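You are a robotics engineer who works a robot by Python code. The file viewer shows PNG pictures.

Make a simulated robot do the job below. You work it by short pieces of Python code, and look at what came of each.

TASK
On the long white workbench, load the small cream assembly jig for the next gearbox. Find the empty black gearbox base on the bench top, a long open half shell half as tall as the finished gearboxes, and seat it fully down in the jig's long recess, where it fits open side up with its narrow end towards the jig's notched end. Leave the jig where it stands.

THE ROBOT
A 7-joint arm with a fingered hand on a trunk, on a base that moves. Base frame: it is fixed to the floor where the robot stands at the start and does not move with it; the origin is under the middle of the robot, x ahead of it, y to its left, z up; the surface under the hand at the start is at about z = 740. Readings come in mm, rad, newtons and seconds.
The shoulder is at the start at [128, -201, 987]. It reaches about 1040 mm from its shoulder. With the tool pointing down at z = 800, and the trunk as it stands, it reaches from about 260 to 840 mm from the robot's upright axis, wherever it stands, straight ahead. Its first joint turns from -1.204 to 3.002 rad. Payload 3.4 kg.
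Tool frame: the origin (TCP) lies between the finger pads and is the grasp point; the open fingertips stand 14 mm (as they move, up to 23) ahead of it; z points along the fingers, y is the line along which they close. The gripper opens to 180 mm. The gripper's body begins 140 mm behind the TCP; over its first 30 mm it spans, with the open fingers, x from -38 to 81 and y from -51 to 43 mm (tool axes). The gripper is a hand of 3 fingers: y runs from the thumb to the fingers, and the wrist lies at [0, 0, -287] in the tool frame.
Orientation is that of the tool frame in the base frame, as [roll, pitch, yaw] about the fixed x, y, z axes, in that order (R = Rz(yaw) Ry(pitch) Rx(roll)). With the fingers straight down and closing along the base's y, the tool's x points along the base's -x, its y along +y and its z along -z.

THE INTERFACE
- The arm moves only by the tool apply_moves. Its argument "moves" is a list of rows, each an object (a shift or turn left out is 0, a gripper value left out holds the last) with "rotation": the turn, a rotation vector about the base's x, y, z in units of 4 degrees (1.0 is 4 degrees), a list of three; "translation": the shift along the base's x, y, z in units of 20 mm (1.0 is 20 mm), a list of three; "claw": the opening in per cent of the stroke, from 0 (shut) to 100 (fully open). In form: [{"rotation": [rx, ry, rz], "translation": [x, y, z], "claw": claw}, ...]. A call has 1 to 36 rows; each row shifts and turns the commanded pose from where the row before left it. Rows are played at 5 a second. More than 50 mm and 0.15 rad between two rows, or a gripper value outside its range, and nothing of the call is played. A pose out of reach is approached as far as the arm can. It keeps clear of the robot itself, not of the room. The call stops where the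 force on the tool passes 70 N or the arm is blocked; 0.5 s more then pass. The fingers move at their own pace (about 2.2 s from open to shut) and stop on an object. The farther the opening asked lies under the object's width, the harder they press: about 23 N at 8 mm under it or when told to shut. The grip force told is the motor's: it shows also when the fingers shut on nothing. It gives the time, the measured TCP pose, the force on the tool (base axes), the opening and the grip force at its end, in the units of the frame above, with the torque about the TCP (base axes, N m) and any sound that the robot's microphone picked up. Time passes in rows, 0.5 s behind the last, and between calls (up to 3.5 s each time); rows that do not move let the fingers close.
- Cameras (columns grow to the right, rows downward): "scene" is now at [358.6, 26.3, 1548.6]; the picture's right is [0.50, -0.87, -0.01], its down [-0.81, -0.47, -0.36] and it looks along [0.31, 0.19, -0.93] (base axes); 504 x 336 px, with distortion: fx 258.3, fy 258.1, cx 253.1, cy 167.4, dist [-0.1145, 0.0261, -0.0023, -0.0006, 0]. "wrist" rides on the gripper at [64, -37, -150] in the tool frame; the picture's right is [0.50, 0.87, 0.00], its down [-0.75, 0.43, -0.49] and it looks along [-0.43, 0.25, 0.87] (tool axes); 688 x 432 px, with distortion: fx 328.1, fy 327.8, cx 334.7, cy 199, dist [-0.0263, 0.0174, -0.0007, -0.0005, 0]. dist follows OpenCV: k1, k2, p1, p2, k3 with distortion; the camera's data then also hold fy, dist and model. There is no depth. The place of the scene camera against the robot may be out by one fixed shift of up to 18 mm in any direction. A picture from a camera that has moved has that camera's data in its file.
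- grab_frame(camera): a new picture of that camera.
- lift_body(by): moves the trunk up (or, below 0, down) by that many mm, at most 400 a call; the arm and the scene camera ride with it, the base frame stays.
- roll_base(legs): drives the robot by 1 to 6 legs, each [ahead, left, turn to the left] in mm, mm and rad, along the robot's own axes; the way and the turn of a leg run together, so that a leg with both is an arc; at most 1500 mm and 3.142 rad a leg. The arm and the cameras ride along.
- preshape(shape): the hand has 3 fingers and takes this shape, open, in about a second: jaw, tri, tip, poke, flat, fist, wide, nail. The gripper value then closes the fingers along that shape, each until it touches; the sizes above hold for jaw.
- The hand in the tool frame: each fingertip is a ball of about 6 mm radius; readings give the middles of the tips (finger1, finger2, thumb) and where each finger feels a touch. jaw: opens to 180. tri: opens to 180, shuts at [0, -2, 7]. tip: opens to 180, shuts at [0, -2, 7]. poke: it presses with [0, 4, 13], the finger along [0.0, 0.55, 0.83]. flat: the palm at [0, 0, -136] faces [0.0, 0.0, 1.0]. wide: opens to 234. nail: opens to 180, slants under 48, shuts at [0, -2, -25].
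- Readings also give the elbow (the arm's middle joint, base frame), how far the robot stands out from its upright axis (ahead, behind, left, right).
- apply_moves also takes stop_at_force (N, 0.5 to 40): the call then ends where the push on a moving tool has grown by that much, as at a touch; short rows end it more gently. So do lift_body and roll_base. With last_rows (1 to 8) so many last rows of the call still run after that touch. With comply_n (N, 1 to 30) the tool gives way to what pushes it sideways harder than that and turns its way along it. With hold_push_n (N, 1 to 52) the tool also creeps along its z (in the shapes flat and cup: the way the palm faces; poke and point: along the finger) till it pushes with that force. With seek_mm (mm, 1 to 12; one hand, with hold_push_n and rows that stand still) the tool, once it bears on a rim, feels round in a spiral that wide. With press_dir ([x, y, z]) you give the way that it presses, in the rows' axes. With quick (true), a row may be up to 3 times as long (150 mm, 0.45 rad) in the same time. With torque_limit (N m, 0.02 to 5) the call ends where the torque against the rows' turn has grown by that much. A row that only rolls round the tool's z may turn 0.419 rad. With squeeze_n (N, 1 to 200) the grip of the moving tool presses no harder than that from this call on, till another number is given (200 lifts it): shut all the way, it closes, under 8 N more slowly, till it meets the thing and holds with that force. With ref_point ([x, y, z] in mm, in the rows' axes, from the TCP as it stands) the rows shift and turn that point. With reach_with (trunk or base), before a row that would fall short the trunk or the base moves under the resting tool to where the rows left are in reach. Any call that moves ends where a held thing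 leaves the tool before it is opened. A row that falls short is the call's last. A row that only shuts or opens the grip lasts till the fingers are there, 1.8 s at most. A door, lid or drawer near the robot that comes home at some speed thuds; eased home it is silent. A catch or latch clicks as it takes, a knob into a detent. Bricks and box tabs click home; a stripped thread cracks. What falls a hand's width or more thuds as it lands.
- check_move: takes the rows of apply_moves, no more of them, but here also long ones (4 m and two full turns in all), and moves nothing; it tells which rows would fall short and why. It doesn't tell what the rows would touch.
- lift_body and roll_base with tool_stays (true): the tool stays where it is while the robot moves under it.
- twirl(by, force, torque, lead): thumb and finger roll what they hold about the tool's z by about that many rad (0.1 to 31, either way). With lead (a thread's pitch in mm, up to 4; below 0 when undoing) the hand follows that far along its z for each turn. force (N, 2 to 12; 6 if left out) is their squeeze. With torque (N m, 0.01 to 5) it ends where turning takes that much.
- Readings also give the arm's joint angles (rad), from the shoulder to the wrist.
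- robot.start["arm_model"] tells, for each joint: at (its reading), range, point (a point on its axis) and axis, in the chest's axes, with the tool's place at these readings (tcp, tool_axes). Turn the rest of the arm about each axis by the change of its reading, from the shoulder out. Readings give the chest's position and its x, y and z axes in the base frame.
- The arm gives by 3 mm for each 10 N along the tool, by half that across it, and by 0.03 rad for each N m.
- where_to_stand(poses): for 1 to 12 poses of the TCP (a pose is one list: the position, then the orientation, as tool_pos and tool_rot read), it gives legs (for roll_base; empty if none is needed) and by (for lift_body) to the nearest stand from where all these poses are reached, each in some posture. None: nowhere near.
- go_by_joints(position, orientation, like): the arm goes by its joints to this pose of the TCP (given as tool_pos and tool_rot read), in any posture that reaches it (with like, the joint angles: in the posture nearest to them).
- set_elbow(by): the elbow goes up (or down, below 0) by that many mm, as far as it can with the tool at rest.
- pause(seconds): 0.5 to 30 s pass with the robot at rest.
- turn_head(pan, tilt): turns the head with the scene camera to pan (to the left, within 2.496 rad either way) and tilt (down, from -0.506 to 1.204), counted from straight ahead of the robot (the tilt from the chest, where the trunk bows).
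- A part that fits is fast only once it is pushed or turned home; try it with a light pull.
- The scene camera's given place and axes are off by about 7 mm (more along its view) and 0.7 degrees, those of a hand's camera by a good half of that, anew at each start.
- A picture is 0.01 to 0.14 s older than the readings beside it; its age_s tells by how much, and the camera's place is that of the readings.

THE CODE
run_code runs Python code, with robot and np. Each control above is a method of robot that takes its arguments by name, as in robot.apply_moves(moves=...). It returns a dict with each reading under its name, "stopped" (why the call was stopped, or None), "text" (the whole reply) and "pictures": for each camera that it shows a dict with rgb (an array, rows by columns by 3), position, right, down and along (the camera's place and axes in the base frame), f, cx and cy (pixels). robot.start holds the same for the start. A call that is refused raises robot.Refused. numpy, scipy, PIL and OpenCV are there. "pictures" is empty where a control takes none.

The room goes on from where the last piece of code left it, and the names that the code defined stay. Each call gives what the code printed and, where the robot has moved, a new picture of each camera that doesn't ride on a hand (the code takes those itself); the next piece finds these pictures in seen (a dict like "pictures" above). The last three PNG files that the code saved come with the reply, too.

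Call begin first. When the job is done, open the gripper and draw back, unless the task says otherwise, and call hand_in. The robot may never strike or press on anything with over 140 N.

Request:
begin()

```text
The code runs in /workdir/runs/start0.
clock: 0.0
tool_pos: [444.5, -159.2, 935.3]
tool_rot: [-3.142, 0.001, -3.141]
wrist_force: [-0.4, 0.4, -0.2]
torque: [0.0, 0.02, 0.01]
opening: 179.9
grasp_force: 0.1
shape: jaw
fingertips: [[83.3, 48.1, 6.4], [-82.9, 48.6, 6.6], [-0.2, -95.5, 7.1]]
joint angles: [2.178, 0.846, -1.161, 2.028, -1.145, 2.011, 2.88]
elbow: [393.2, -471.5, 1064.9]
trunk travel left (down, up): [-100.0, 442.0]
robot x, y, heading: [0.4, 1.6, 0.0]
stands out: [558.0, 255.0, 236.0, 553.0]
chest position: [114.5, -3.1, 993.3]
chest axes: [[0.9295, 0.0016, -0.3687], [0.0, 1.0, 0.0042], [0.3687, -0.0039, 0.9295]]
head pan, tilt: [0.525, 1.201]
at 0 s; pictures: scene
```

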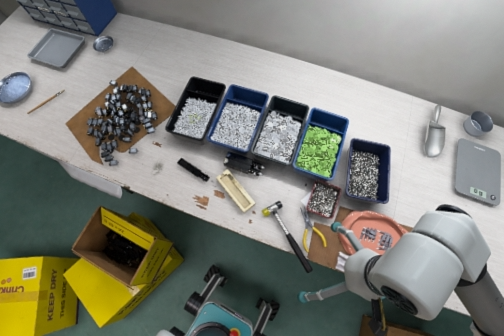

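```python
import numpy as np, cv2, json
from PIL import Image
print({k:(v if k not in('pictures',) else list(v)) for k,v in robot.start.items()})
r=robot.grab_frame(camera='scene'); 
p=r['pictures']['scene']; print({k:v for k,v in p.items() if k!='rgb'})
im=Image.fromarray(p['rgb']); im.resize((1512,1008),Image.LANCZOS).save('a.png')
im.crop((160,130,320,240)).resize((1280,880),Image.LANCZOS).save('b.png')
r=robot.grab_frame(camera='wrist'); w=r['pictures']['wrist']; print({k:v for k,v in w.items() if k!='rgb'})
Image.fromarray(w['rgb']).resize((1376,864),Image.LANCZOS).save('c.png')
```

```text
{'stopped': None, 'text': 'clock: 0.0\ntool_pos: [444.5, -159.2, 935.3]\ntool_rot: [-3.142, 0.001, -3.141]\nwrist_force: [-0.4, 0.4, -0.2]\ntorque: [0.0, 0.02, 0.01]\nopening: 179.9\ngrasp_force: 0.1\nshape: jaw\nfingertips: [[83.3, 48.1, 6.4], [-82.9, 48.6, 6.6], [-0.2, -95.5, 7.1]]\njoint angles: [2.178, 0.846, -1.161, 2.028, -1.145, 2.011, 2.88]\nelbow: [393.2, -471.5, 1064.9]\ntrunk travel left (down, up): [-100.0, 442.0]\nrobot x, y, heading: [0.4, 1.6, 0.0]\nstands out: [558.0, 255.0, 236.0, 553.0]\nchest position: [114.5, -3.1, 993.3]\nchest axes: [[0.9295, 0.0016, -0.3687], [0.0, 1.0, 0.0042], [0.3687, -0.0039, 0.9295]]\nhead pan, tilt: [0.525, 1.201]', 'clock': 0.0, 'tool_pos': [444.5, -159.2, 935.3], 'tool_rot': [-3.142, 0.001, -3.141], 'wrist_force': [-0.4, 0.4, -0.2], 'torque': [0.0, 0.02, 0.01], 'opening': 179.9, 'grasp_force': 0.1, 'shape': 'jaw', 'fingertips': [[83.3, 48.1, 6.4], [-82.9, 48.6, 6.6], [-0.2, -95.5, 7.1]], 'joint angles': [2.178, 0.846, -1.161, 2.028, -1.145, 2.011, 2.88], 'elbow': [393.2, -471.5, 1064.9], 'trunk travel left (down, up)': [-100.0, 442.0], 'robot x, y, heading': [0.4, 1.6, 0.0], 'stands out': [558.0, 255.0, 236.0, 553.0], 'chest position':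 [114.5, -3.1, 993.3], 'chest axes': [[0.9295, 0.0016, -0.3687], [0.0, 1.0, 0.0042], [0.3687, -0.0039, 0.9295]], 'head pan, tilt': [0.525, 1.201], 'pictures': ['scene', 'wrist'], 'arm_model': {'at': [2.1773, 0.84701, -1.16029, 2.02825, -1.14424, 2.01027, 2.87997], 'range': [[-1.15192, 2.96706], [-0.40143, 2.56563], [-2.56563, 2.56563], [0.03491, 2.51327], [-2.86234, 2.86234], [-2.00713, 2.00713], [-3.00197, 3.00197]], 'point': [[14.8, -121.9, -0.2], [14.7, -196.8, 0.1], [77.1, -283.2, 44.3], [233.6, -465.3, 170.6], [260.9, -378.4, 245.9], [216.2, -149.3, 336.8], [236.7, -149.8, 285.7]], 'axis': [[-0.0016, -1.0, 0.0039], [0.5741, -0.0041, -0.8188], [0.5411, -0.7486, 0.3832], [-0.7716, -0.2608, 0.5801], [0.061, 0.8775, 0.4757], [-0.8956, 0.2585, -0.3619], [0.3727, -0.0078, -0.9279]], 'slides': [False, False, False, False, False, False, False], 'tcp': [323.2, -151.6, 70.3], 'tool_axes': [[-0.9279, -0.0002, -0.3727], [0.0027, 1.0, -0.0073], [0.3727, -0.0078, -0.9279]]}}
{'position': array([ 358.6,   26.3, 1548.6]), 'right': array([ 0.5016, -0.8651, -0.0062]), 'down': array([-0.8081, -0.466 , -0.3603]), 'along': array([ 0.3088,  0.1857, -0.9328]), 'f': 258.3, 'cx': 253.1, 'cy': 167.4, 'fy': 258.1, 'dist': array([-0.1145,  0.0261, -0.0023, -0.0006,  0.    ]), 'model': 'radial', 'age_s': 0.028}
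{'position': array([ 381.5, -195.8, 1087.4]), 'right': array([-0.4997,  0.8661,  0.0017]), 'down': array([0.7556, 0.435 , 0.4898]), 'along': array([ 0.4235,  0.2459, -0.8718]), 'f': 328.1, 'cx': 334.7, 'cy': 199.0, 'fy': 327.8, 'dist': array([-0.0263,  0.0174, -0.0007, -0.0005,  0.    ]), 'model': 'radial', 'age_s': 0.038}
at 0 s; pictures: a.png, b.png, c.png
```

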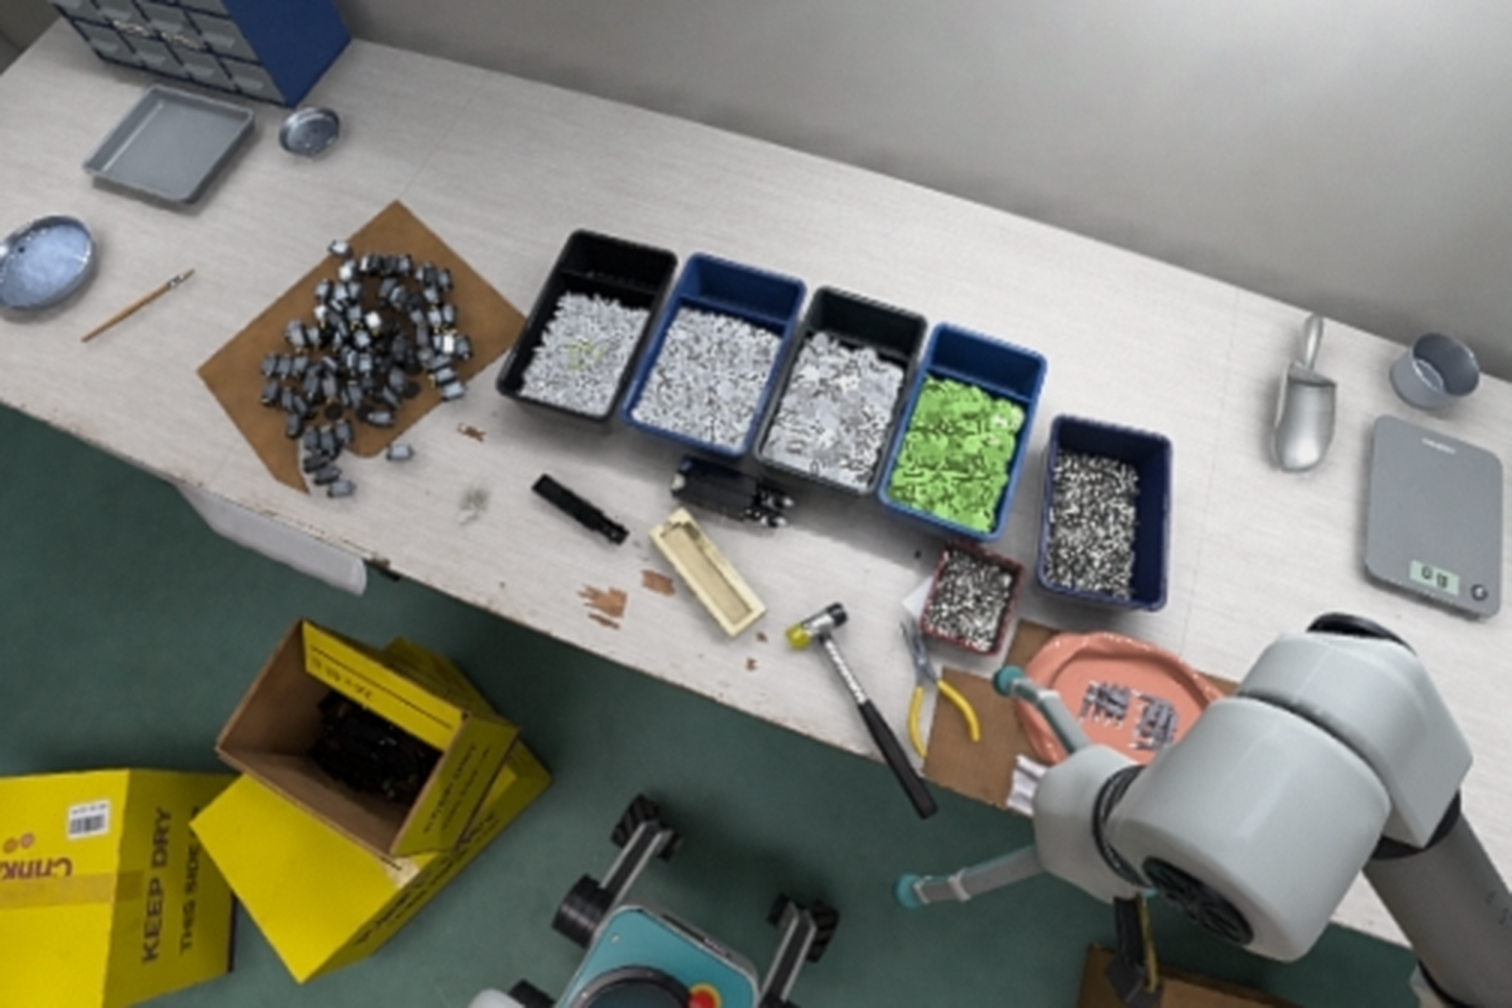

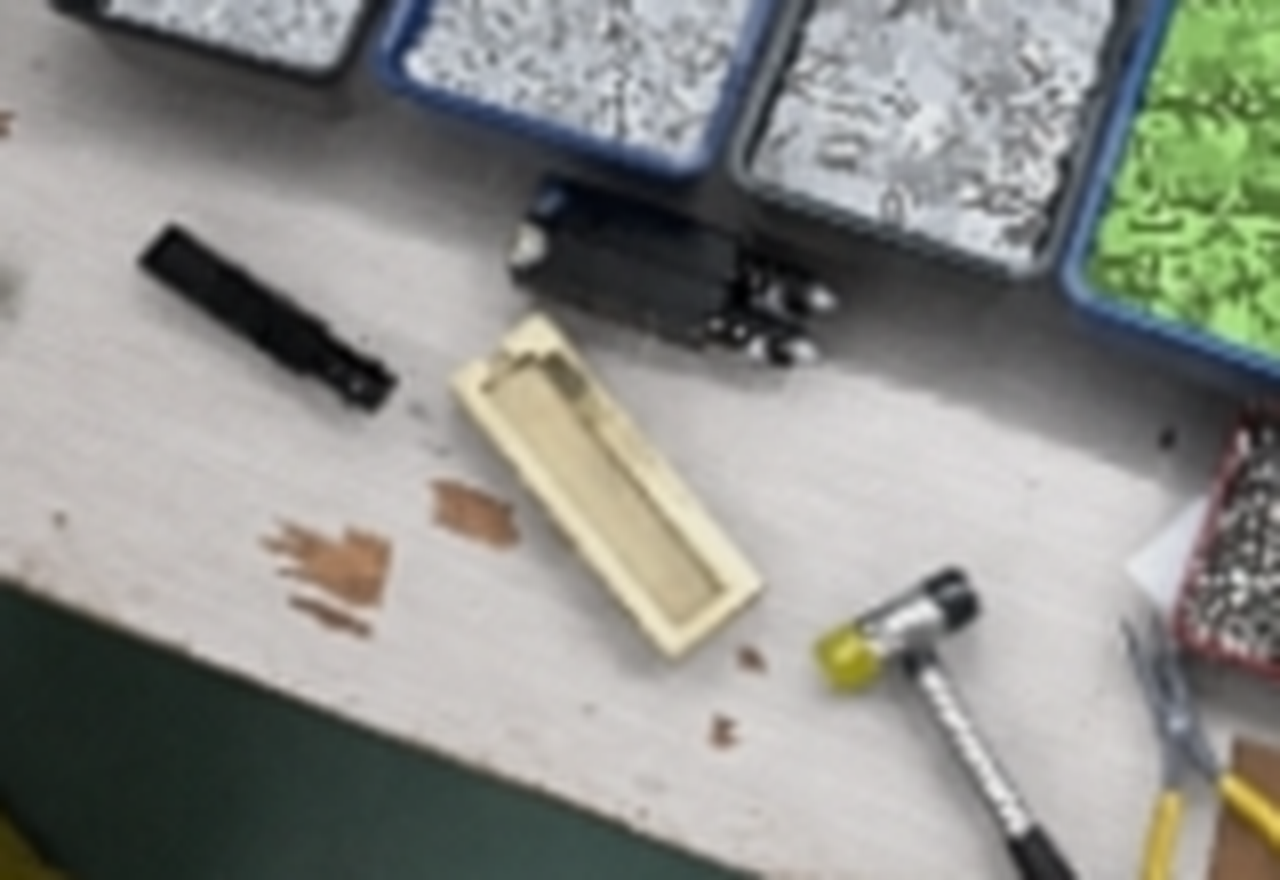

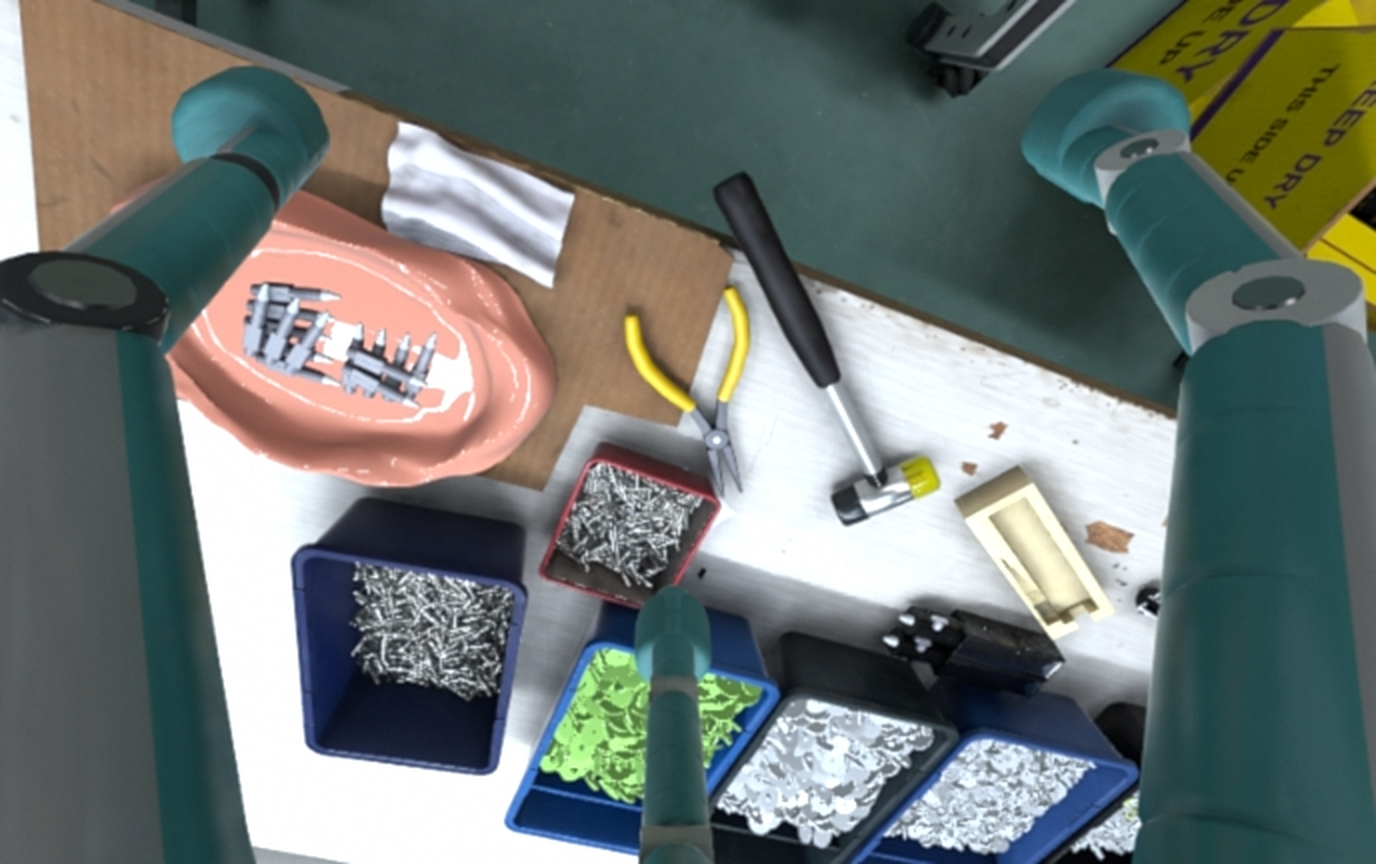

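```python
from scipy.spatial.transform import Rotation as Rot
def K(p): return np.array([[p['f'],0,p['cx']],[0,p['fy'],p['cy']],[0,0,1.]])
def ray(p,u,v):
    n=cv2.undistortPoints(np.array([[[u,v]]],float),K(p),np.array(p['dist'],float))[0,0]
    d=n[0]*np.array(p['right'])+n[1]*np.array(p['down'])+np.array(p['along'])
    return np.array(p['position'],float),d/np.linalg.norm(d)
def onz(p,u,v,z):
    o,d=ray(p,u,v); return o+d*(z-o[2])/d[2]
def proj(p,X):
    X=np.atleast_2d(np.array(X,float))-p['position']
    c=np.stack([X@p['right'],X@p['down'],X@p['along']],1)
    return cv2.projectPoints(c,np.zeros(3),np.zeros(3),K(p),np.array(p['dist'],float))[0][:,0]
def tri(obs):
    A=np.zeros((3,3));b=np.zeros(3)
    for p,u,v in obs:
        o,d=ray(p,u,v);M=np.eye(3)-np.outer(d,d);A+=M;b+=M@o
    X=np.linalg.solve(A,b)
    return X,[np.round(proj(p,X)[0]-[u,v],1) for p,u,v in obs]
S0,W0=p,w
def c2(x,y): return (160+(x+.5)/8-.5,130+(y+.5)/8-.5)
for n,(x,y) in dict(base_wide=(155,245),base_narrow=(385,395),j1=(540,315),j2=(452,382),j3=(672,655),j4=(762,585),gb1=(520,240),gb2=(820,330)).items():
    print(n,onz(S0,*c2(x,y),755).round(0))
for a,b in [((762,585),(1018/2,505/2)),((672,655),(1033/2,483/2)),((452,382),(1113/2,610/2)),((762,585),(963/2,517/2))]:
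    print(tri([(S0,*c2(*a)),(W0,*b)]))
for u,v in [(0,135),(130,193),(300,258),(465,312)]: print(onz(S0,u,v,740).round())
```

```text
base_wide [519. 414. 755.]
base_narrow [513. 292. 755.]
j1 [574. 256. 755.]
j2 [531. 271. 755.]
j3 [480. 136. 755.]
j4 [521. 120. 755.]
gb1 [598. 281. 755.]
gb2 [626. 153. 755.]
(array([506.91842671, 120.22755758, 767.80410088]), [array([-2.4,  3. ]), array([-6.9,  6.6])])
(array([482.79060794, 137.35737097, 745.75952724]), [array([ 0.4, -0.4]), array([ 1. , -0.9])])
(array([535.75721786, 273.10171259, 747.63678027]), [array([ 0.7, -0.7]), array([ 1.7, -1.3])])
(array([527.05509723, 120.79193284, 741.93600675]), [array([ 0.7, -0.7]), array([ 1.8, -1.5])])
[ 243. 1121.  740.]
[342. 496. 740.]
[444. -81. 740.]
[ 539. -600.  740.]
at 0 s; pictures: none, as the robot has not moved
```

```python
last=robot.start
def Rof(r): return Rot.from_euler('xyz',r['tool_rot'])
def Rdown(yaw): # yaw deg relative to start orientation
    return Rot.from_euler('z',yaw,degrees=True)*Rot.from_matrix(np.diag([-1.,1,-1]))
cmd={'p':np.array(last['tool_pos'],float),'R':Rof(last)}
def mkrows(p0,R0,p1,R1,step=30,astep=6,claw=None,rv=None):
    d=np.array(p1,float)-p0
    if rv is None: rv=np.degrees((R1*R0.inv()).as_rotvec())
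    rv=np.array(rv,float)
    n=int(max(1,np.ceil(np.linalg.norm(d)/step),np.ceil(np.linalg.norm(rv)/astep)))
    rows=[]
    for i in range(n):
        row={'translation':list(d/n/20),'rotation':list(rv/n/4)}
        if claw is not None: row['claw']=claw
        rows.append(row)
    return rows
def show(r,keys=('stopped','tool_pos','tool_rot','wrist_force','torque','opening','grasp_force','fingertips','joint angles','elbow')):
    print(r['text'])
p0=cmd['p'];R0=cmd['R']
for tgt in ([516,353,900],[527,196,900]):
  for yaw in (-111,-93,0,69,87):
    rows=[{'translation':list((np.array(tgt)-p0)/20),'rotation':[0,0,yaw/4]}]
    print(tgt,yaw,robot.check_move(moves=rows)['text'])
```

```text
[516, 353, 900] -111 would fall short: row 1 (row 1: joint 1, 7 at its end (1 is at the shoulder); short by 409.0 mm and 1.536 rad; no clear posture reaches the last pose from here; it does with the base 71.0 mm ahead and 71.0 to the left; it does with the tool turned by [0.244, 0.105, 0.0] rad about the base axes; with reach_with the robot looks for a place from which the rows are in reach)
fingertips at the last pose, as now bent (base frame): [[590.0, 414.0, 894.0], [531.0, 259.0, 894.0], [426.0, 388.0, 894.0]]
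[516, 353, 900] -93 would fall short: row 1 (row 1: joint 1, 7 at its end (1 is at the shoulder); short by 389.0 mm and 1.239 rad; no clear posture reaches the last pose from here; it does with the base 71.0 mm ahead and 71.0 to the left; it does with the tool turned by [0.192, 0.175, 0.0] rad about the base axes; with reach_with the robot looks for a place from which the rows are in reach)
fingertips at the last pose, as now bent (base frame): [[568.0, 434.0, 894.0], [559.0, 268.0, 894.0], [420.0, 359.0, 894.0]]
[516, 353, 900] 0 would fall short: row 1 (row 1: joint 2 at its end (1 is at the shoulder); short by 28.0 mm and 0.0 rad; no clear posture reaches the last pose from here; it does with the base 71.0 mm ahead and 71.0 to the left; it does with the tool turned by [0.192, 0.192, 0.0] rad about the base axes; with reach_with the robot looks for a place from which the rows are in reach)
fingertips at the last pose, as now bent (base frame): [[433.0, 402.0, 894.0], [599.0, 402.0, 894.0], [516.0, 258.0, 894.0]]
[516, 353, 900] 69 would fall short: row 1 (row 1: joint 2 at its end (1 is at the shoulder); short by 32.0 mm and 0.07 rad; no clear posture reaches the last pose from here; it does with the base 71.0 mm ahead and 71.0 to the left; it does with the tool turned by [0.244, 0.105, 0.0] rad about the base axes; with reach_with the robot looks for a place from which the rows are in reach)
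fingertips at the last pose, as now bent (base frame): [[441.0, 293.0, 894.0], [501.0, 448.0, 894.0], [605.0, 319.0, 894.0]]
[516, 353, 900] 87 would fall short: row 1 (row 1: joint 2 at its end (1 is at the shoulder); short by 32.0 mm and 0.087 rad; no clear posture reaches the last pose from here; it does with the base 71.0 mm ahead and 71.0 to the left; it does with the tool turned by [0.192, 0.175, 0.0] rad about the base axes; with reach_with the robot looks for a place from which the rows are in reach)
fingertips at the last pose, as now bent (base frame): [[463.0, 273.0, 894.0], [472.0, 439.0, 894.0], [612.0, 349.0, 894.0]]
[527, 196, 900] -111 would fall short: row 1 (row 1: joint 1, 7 at its end (1 is at the shoulder); short by 285.0 mm and 1.501 rad; another posture of the arm reaches the last pose; with reach_with the robot looks for a place from which the rows are in reach)
fingertips at the last pose, as now bent (base frame): [[601.0, 257.0, 894.0], [542.0, 102.0, 894.0], [437.0, 231.0, 894.0]]
[527, 196, 900] -93 would fall short: row 1 (row 1: joint 1, 7 at its end (1 is at the shoulder); short by 271.0 mm and 1.204 rad; another posture of the arm reaches the last pose; with reach_with the robot looks for a place from which the rows are in reach)
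fingertips at the last pose, as now bent (base frame): [[579.0, 277.0, 894.0], [570.0, 111.0, 894.0], [431.0, 202.0, 894.0]]
[527, 196, 900] 0 every row is in reach
fingertips at the last pose, as now bent (base frame): [[444.0, 245.0, 894.0], [610.0, 245.0, 894.0], [527.0, 101.0, 894.0]]
[527, 196, 900] 69 every row is in reach
fingertips at the last pose, as now bent (base frame): [[452.0, 136.0, 894.0], [512.0, 291.0, 894.0], [616.0, 162.0, 894.0]]
[527, 196, 900] 87 every row is in reach
fingertips at the last pose, as now bent (base frame): [[474.0, 116.0, 894.0], [483.0, 282.0, 894.0], [623.0, 192.0, 894.0]]
at 0 s; pictures: scene
```

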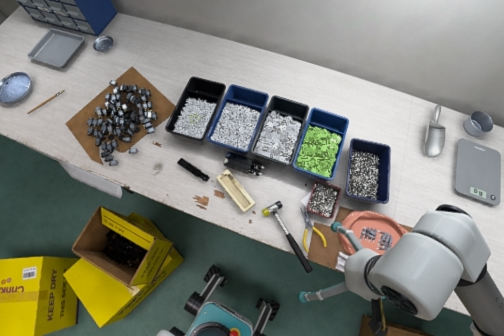

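```python
for n,(x,y),zs in [('box lower corner',(550,780),(0,150,300)),('box corner near',(305,980),(0,150,300)),('upper box',(520,735),(300,450)),('upper box2',(395,855),(300,450,550)),('wheelL',(640,800),(0,60)),('wheelR',(830,910),(0,60)),('wheel side',(560,920),(0,80)),('right box',(1090,945),(0,300))]:
    print(n,[onz(S0,x/3,y/3,z).round() for z in zs])
for yaw in (87,249):
  for P in ([516,353,760],[527,196,770]):
    print(yaw,P,robot.where_to_stand(poses=[P+list(Rdown(yaw).as_euler('xyz'))])['text'])
print(robot.where_to_stand(poses=[[516,353,z]+list(Rdown(87).as_euler('xyz')) for z in (750,900)]+[[527,196,z]+list(Rdown(249).as_euler('xyz')) for z in (750,900)])['text'])
r=robot.turn_head(pan=1.2,tilt=1.2); print(r['text'])
S1=robot.grab_frame(camera='scene')['pictures']['scene']
Image.fromarray(S1['rgb']).resize((1512,1008),Image.LANCZOS).save('a.png')
```

```text
box lower corner [array([173., 395.,   0.]), array([191., 360., 150.]), array([209., 324., 300.])]
box corner near [array([-376.,  586.,    0.]), array([-305.,  532.,  150.]), array([-234.,  477.,  300.])]
upper box [array([241., 404., 300.]), array([255., 359., 450.])]
upper box2 [array([-13., 467., 300.]), array([ 32., 414., 450.]), array([ 62., 379., 550.])]
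wheelL [array([232., 226.,   0.]), array([237., 218.,  60.])]
wheelR [array([ 241., -181.,    0.]), array([ 246., -173.,   60.])]
wheel side [array([-27., 238.,   0.]), array([ -7., 227.,  80.])]
right box [array([ 417., -633.,    0.]), array([ 406., -506.,  300.])]
87 [516, 353, 760] legs: [[75.0, 75.0, 0.0]]
by: 0.0
87 [527, 196, 770] legs: []
by: 0.0
249 [516, 353, 760] legs: [[75.0, 75.0, 0.0]]
by: 0.0
249 [527, 196, 770] legs: []
by: 0.0
legs: [[75.0, 75.0, 0.0]]
by: 0.0
clock: 1.4
tool_pos: [444.2, -159.5, 934.9]
tool_rot: [3.14, -0.001, -3.141]
wrist_force: [0.5, 0.4, -0.3]
torque: [-0.04, -0.01, 0.01]
opening: 179.9
grasp_force: 0.0
shape: jaw
fingertips: [[83.3, 48.1, 6.4], [-82.9, 48.6, 6.6], [-0.2, -95.5, 7.1]]
joint angles: [2.176, 0.848, -1.161, 2.03, -1.143, 2.009, 2.88]
elbow: [390.1, -468.0, 1060.7]
trunk travel left (down, up): [-100.0, 442.0]
robot x, y, heading: [0.4, 1.6, 0.0]
stands out: [558.0, 255.0, 236.0, 553.0]
chest position: [114.5, -3.1, 993.3]
chest axes: [[0.9295, 0.0016, -0.3687], [0.0, 1.0, 0.0042], [0.3687, -0.0039, 0.9295]]
head pan, tilt: [1.203, 1.201]
at 1 s; pictures: scene, a.png
```

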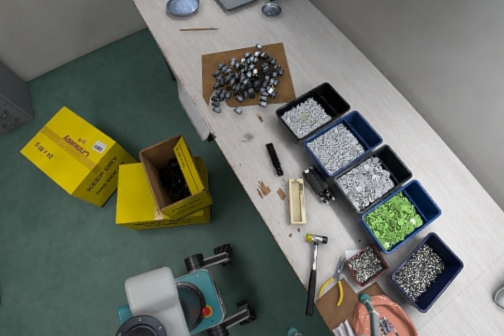

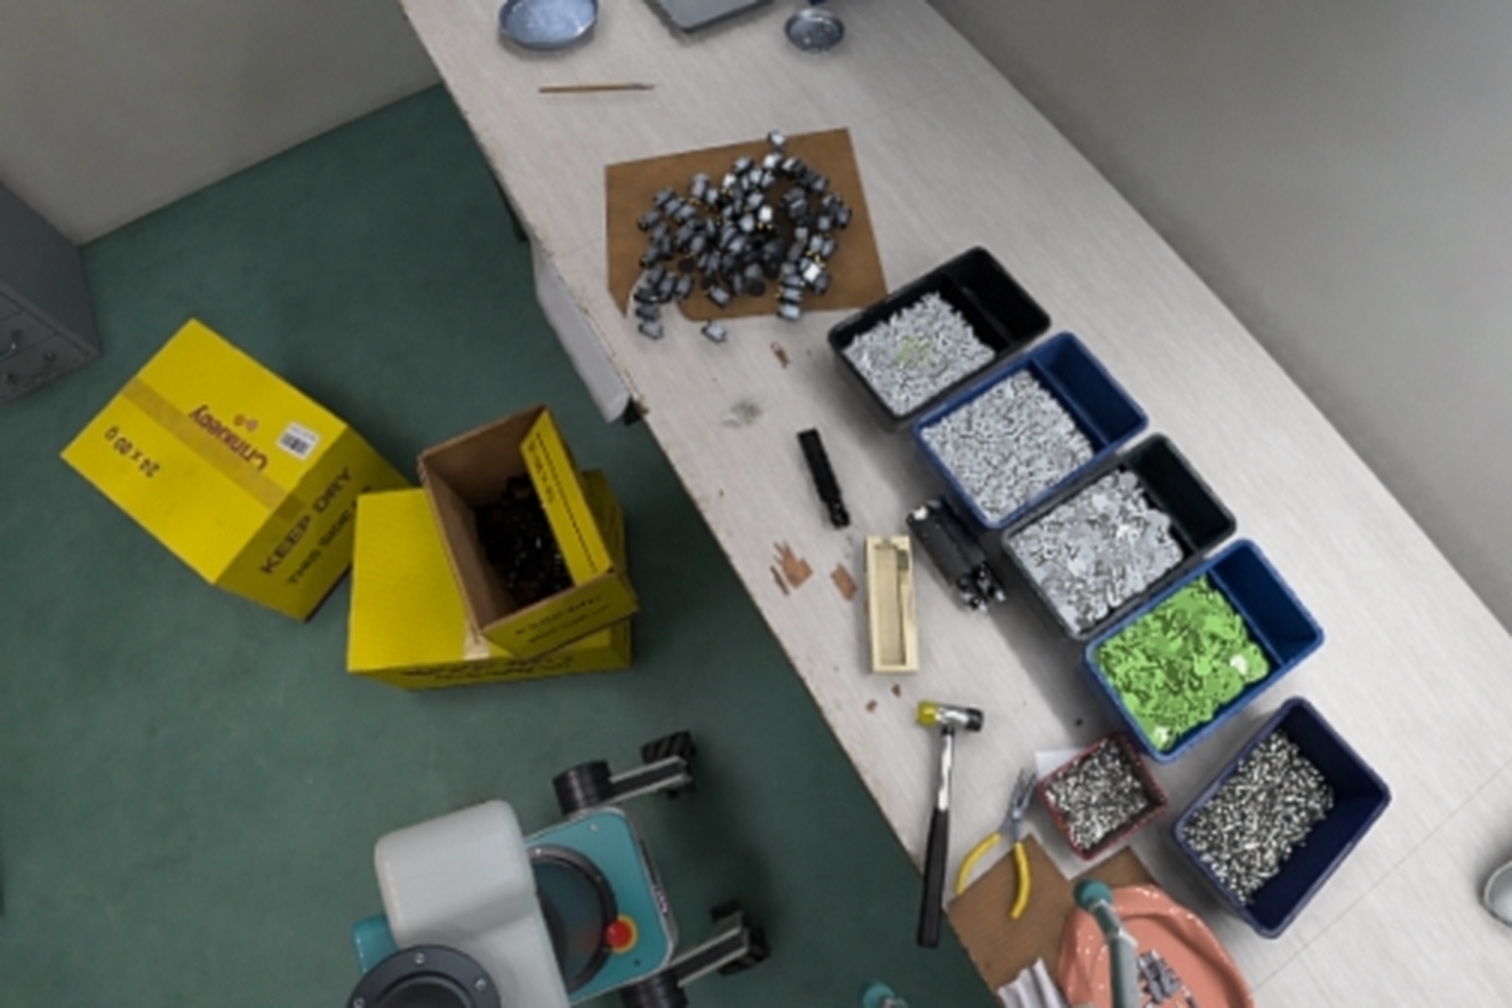

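```python
r=robot.roll_base(legs=[[70,0,0],[0,0,0.35]],stop_at_force=10); print(r['text'])
r=robot.turn_head(pan=0.5,tilt=1.2); last=r
cmd={'p':np.array(last['tool_pos'],float),'R':Rof(last)}
print(r['tool_pos'],r['tool_rot'])
```

```text
clock: 6.4
tool_pos: [542.1, 2.7, 935.0]
tool_rot: [3.14, 0.0, -2.793]
wrist_force: [0.3, 0.0, -0.4]
torque: [0.0, 0.01, 0.02]
opening: 179.9
grasp_force: 0.1
shape: jaw
fingertips: [[83.3, 48.1, 6.4], [-82.9, 48.6, 6.6], [-0.2, -95.5, 7.1]]
joint angles: [2.176, 0.848, -1.159, 2.03, -1.143, 2.011, 2.88]
elbow: [597.6, -309.5, 1063.7]
trunk travel left (down, up): [-100.0, 442.0]
robot x, y, heading: [67.3, -1.5, 0.351]
stands out: [558.0, 284.0, 265.0, 553.0]
chest position: [179.5, 35.5, 991.1]
chest axes: [[0.8732, 0.3186, -0.3687], [-0.3413, 0.9399, 0.004], [0.3479, 0.1224, 0.9295]]
head pan, tilt: [1.203, 1.201]
[542.2, 2.4, 935.0] [3.139, -0.003, -2.794]
at 8 s; pictures: scene
```

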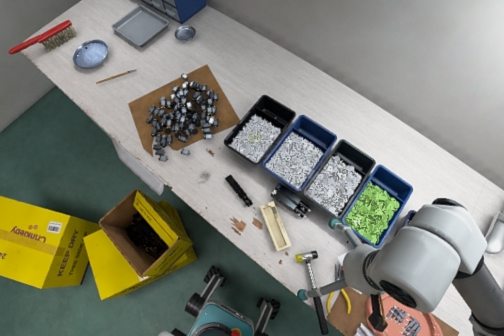

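```python
print(tri([(S0,882/3,497/3),(W0,778/2,690/2)]), tri([(S0,1045/3,357/3),(W0,510/2,825/2)]))
for u,v in [(502,388),(600,420),(628,418),(740,455),(760,455),(870,495)]: print(onz(S0,u/3,v/3,820).round())
def chk(seq):
    rows=[];p0=cmd['p'].copy()
    for P,dy in seq:
        rows.append({'translation':list((np.array(P)-p0)/20),'rotation':[0,0,dy/4]});p0=np.array(P,float)
    print(robot.check_move(moves=rows)['text'])
chk([([516,353,900],67),([516,353,750],0),([516,353,880],0),([527,196,880],162),([527,196,760],0)])
def go(P=None,R=None,rv=None,claw=None,step=30,astep=6,extra=0,quiet=False,**kw):
    global last
    P=cmd['p'] if P is None else np.array(P,float)
    if rv is not None: R=Rot.from_rotvec(rv,degrees=True)*cmd['R']
    if R is None: R=cmd['R']
    rows=mkrows(cmd['p'],cmd['R'],P,R,step,astep,claw,rv)+[{'translation':[0,0,0]}]*extra
    while rows:
        r=robot.apply_moves(moves=rows[:36],**kw); rows=rows[36:]
        if r['stopped']: break
    last=r
    if r['stopped'] or np.linalg.norm(np.array(r['tool_pos'])-P)>8:
        cmd['p']=np.array(r['tool_pos'],float);cmd['R']=Rof(r); print('RESYNC')
    else: cmd['p']=P.copy();cmd['R']=R
    if not quiet: print(r['text'])
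    return r
def wpic(name=None,scale=2,crop=None):
    p=robot.grab_frame(camera='wrist')['pictures']['wrist']
    if name: save(p,name,scale,crop)
    return p
def save(p,name,scale=2,crop=None,gamma=1):
    a=p['rgb']
    if gamma!=1: a=(255*(a/255.)**gamma).astype(np.uint8)
    im=Image.fromarray(a)
    if crop: im=im.crop(crop)
    im.resize((im.width*scale,im.height*scale),Image.BICUBIC).save(name)
r=go([510,200,900],Rdown(60),extra=2)
W1=wpic('a.png')
```

```text
(array([679.65547926,  65.7314002 , 797.23860832]), [array([ 1.1, -0.5]), array([ 2.3, -1.4])]) (array([929.54524274, -22.4188997 , 794.90014378]), [array([ 1.7, -0.3]), array([ 3.4, -1.3])])
[575. 480. 820.]
[596. 364. 820.]
[613. 340. 820.]
[635. 215. 820.]
[645. 197. 820.]
[663.  78. 820.]
every row is in reach
fingertips at the last pose, as now bent (base frame): [[601.0, 256.0, 754.0], [541.0, 101.0, 754.0], [437.0, 230.0, 754.0]]
clock: 10.7
tool_pos: [508.1, 199.2, 901.3]
tool_rot: [3.14, 0.004, -2.097]
wrist_force: [-0.5, -1.0, -0.2]
mean force: [0.07, 0.3, 0.06]
torque: [0.02, 0.05, 0.0]
opening: 179.9
grasp_force: 0.1
shape: jaw
fingertips: [[83.3, 48.1, 6.4], [-82.9, 48.6, 6.6], [-0.2, -95.5, 7.1]]
joint angles: [2.351, 0.374, -1.482, 1.784, -1.161, 1.71, 2.328]
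elbow: [616.6, -132.1, 1131.5]
joints allow a turn about the tool's z of: [1.047, -5.411]
trunk travel left (down, up): [-100.0, 442.0]
robot x, y, heading: [67.2, -1.5, 0.35]
stands out: [587.0, 283.0, 265.0, 378.0]
chest position: [180.6, 37.7, 989.2]
chest axes: [[0.8705, 0.3168, -0.3767], [-0.341, 0.9401, 0.0027], [0.355, 0.1261, 0.9263]]
head pan, tilt: [0.497, 1.201]
at 11 s; pictures: scene, a.png
```

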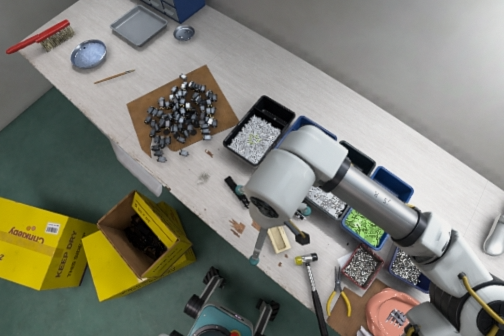

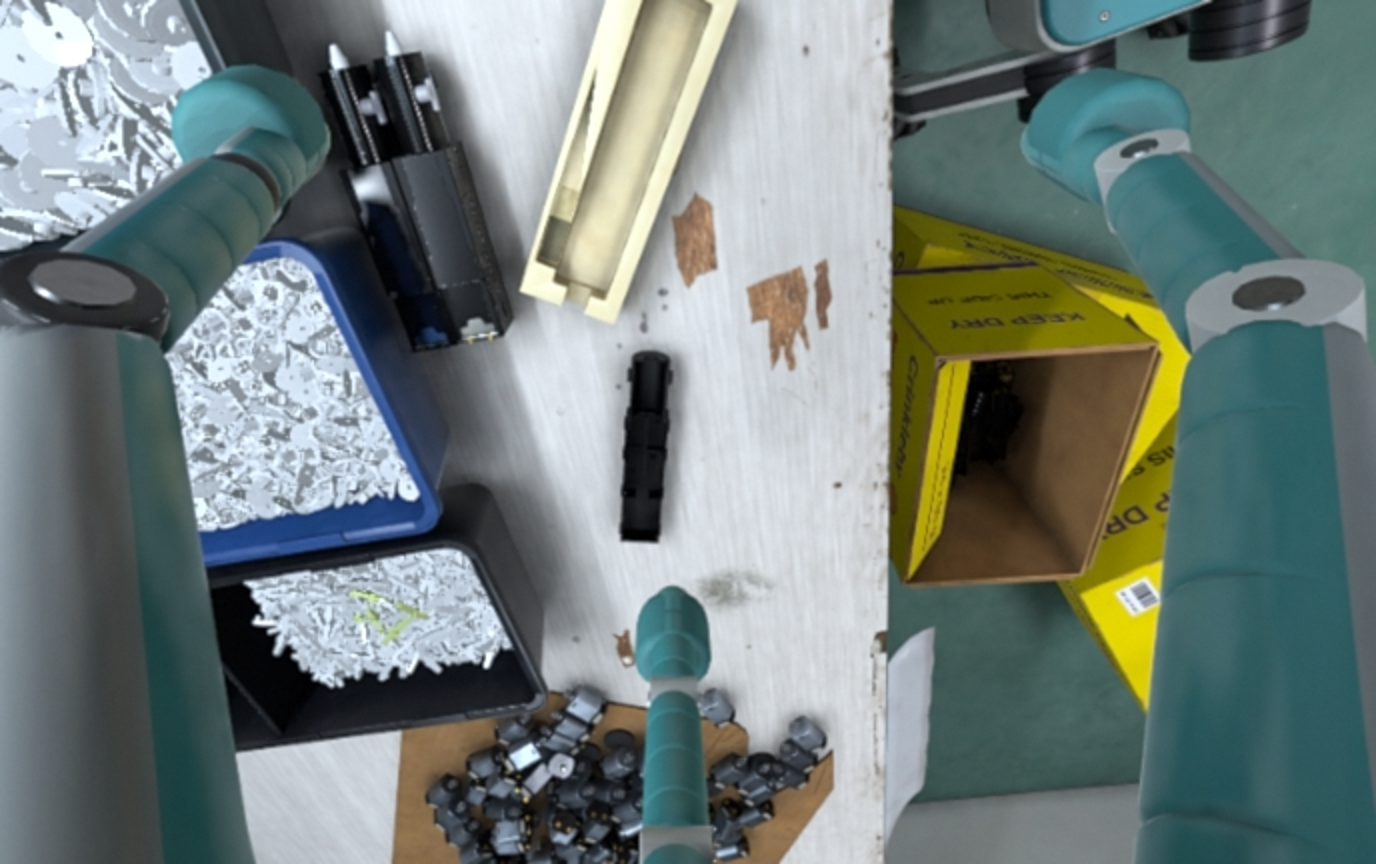

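```python
r=go([505,290,835],Rdown(60),extra=3,quiet=True); print(r['tool_pos'],r['tool_rot'])
W2=wpic(); save(W2,'a.png',2,gamma=.6)
save(W2,'b.png',5,crop=(240,90,420,290),gamma=.45)
r=go([505,150,835],Rdown(60),extra=3,quiet=True); print(r['tool_pos'],r['tool_rot'])
W3=wpic('c.png')
```

```text
[505.1, 288.5, 836.2] [3.14, 0.003, -2.097]
[505.9, 149.6, 837.4] [3.14, 0.004, -2.097]
at 14 s; pictures: scene, a.png, b.png, c.png
```

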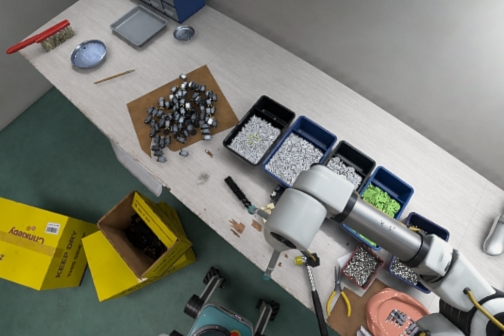

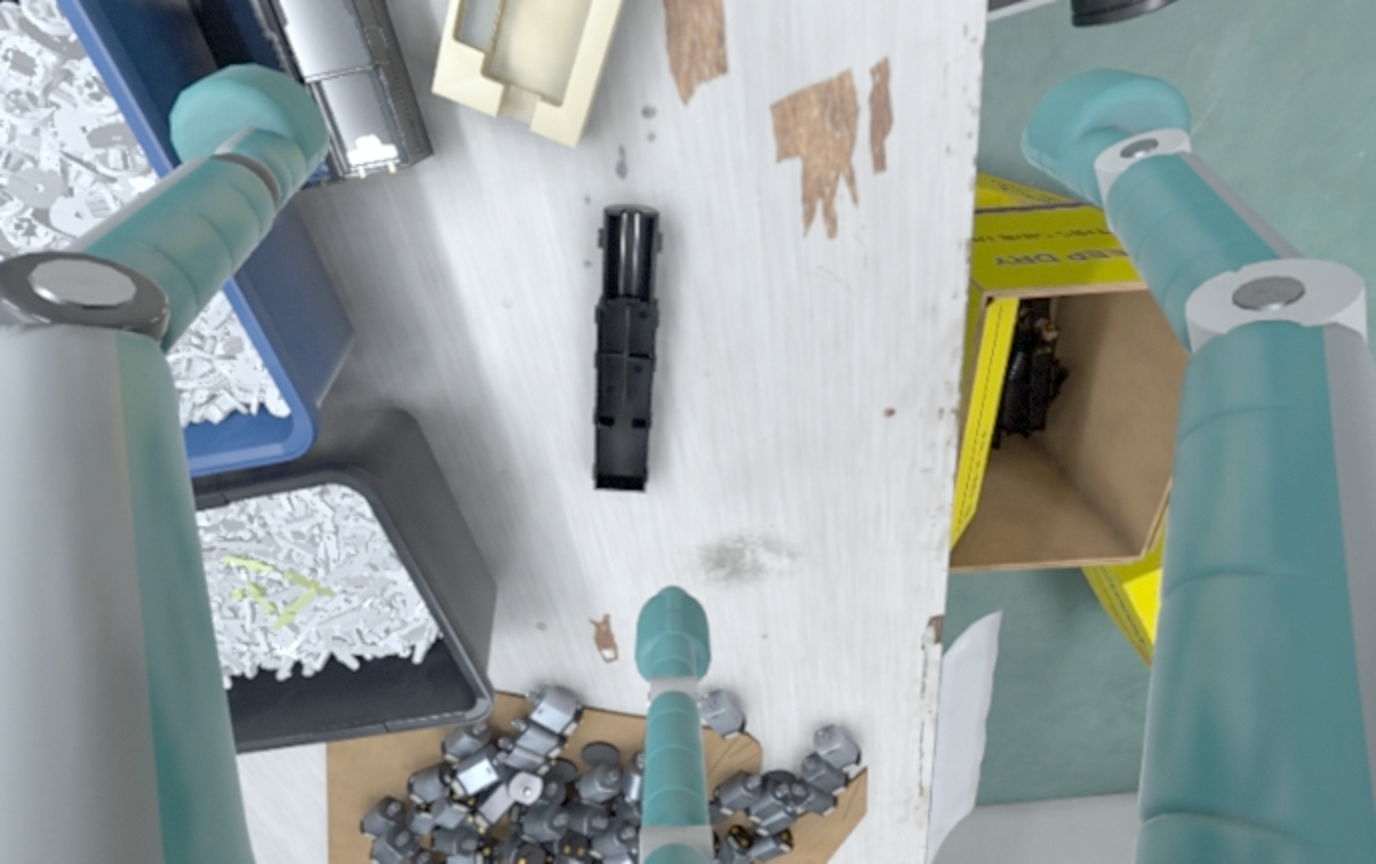

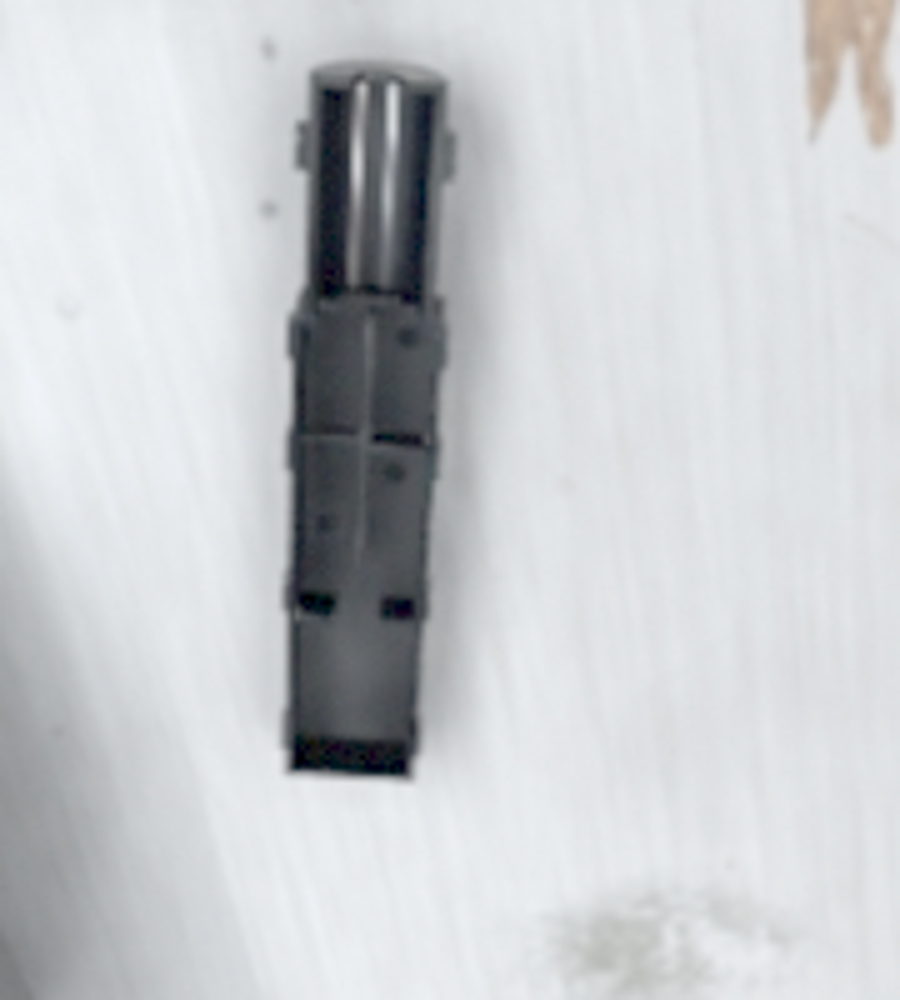

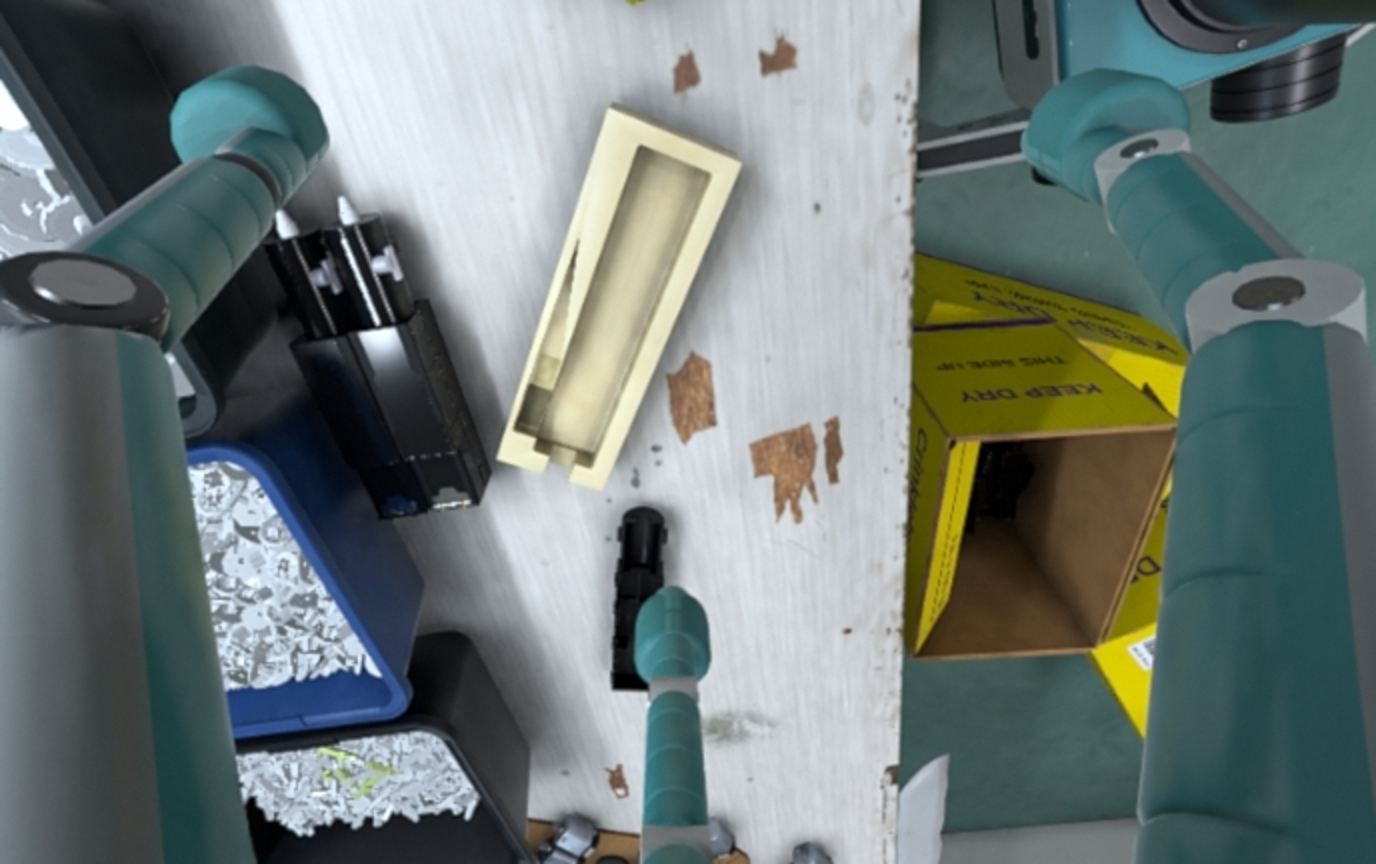

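```python
r=go([505,330,835],Rdown(150),extra=3,quiet=True); print(r['tool_pos'],r['tool_rot'],r['joint angles'])
W4=wpic(); save(W4,'a.png',2,gamma=.6)
r=go([535,200,835],Rdown(150),extra=3,quiet=True); print(r['tool_pos'],r['tool_rot'],r['joint angles'])
W5=wpic('b.png')
r=go([525,230,835],Rdown(249),extra=3,quiet=True); print(r['tool_pos'],r['tool_rot'],r['joint angles'])
W6=wpic('c.png')
```

```text
[503.3, 328.9, 835.5] [3.141, 0.0, -0.525] [2.162, 0.051, -1.45, 1.477, -1.377, 1.721, 0.756]
[534.3, 196.9, 835.9] [-3.139, 0.002, -0.519] [2.147, 0.398, -1.422, 1.813, -1.346, 1.742, 0.742]
[524.9, 228.7, 836.2] [-3.136, 0.001, 1.206] [2.15, 0.311, -1.428, 1.74, -1.347, 1.738, -0.965]
at 25 s; pictures: scene, a.png, b.png, c.png
```

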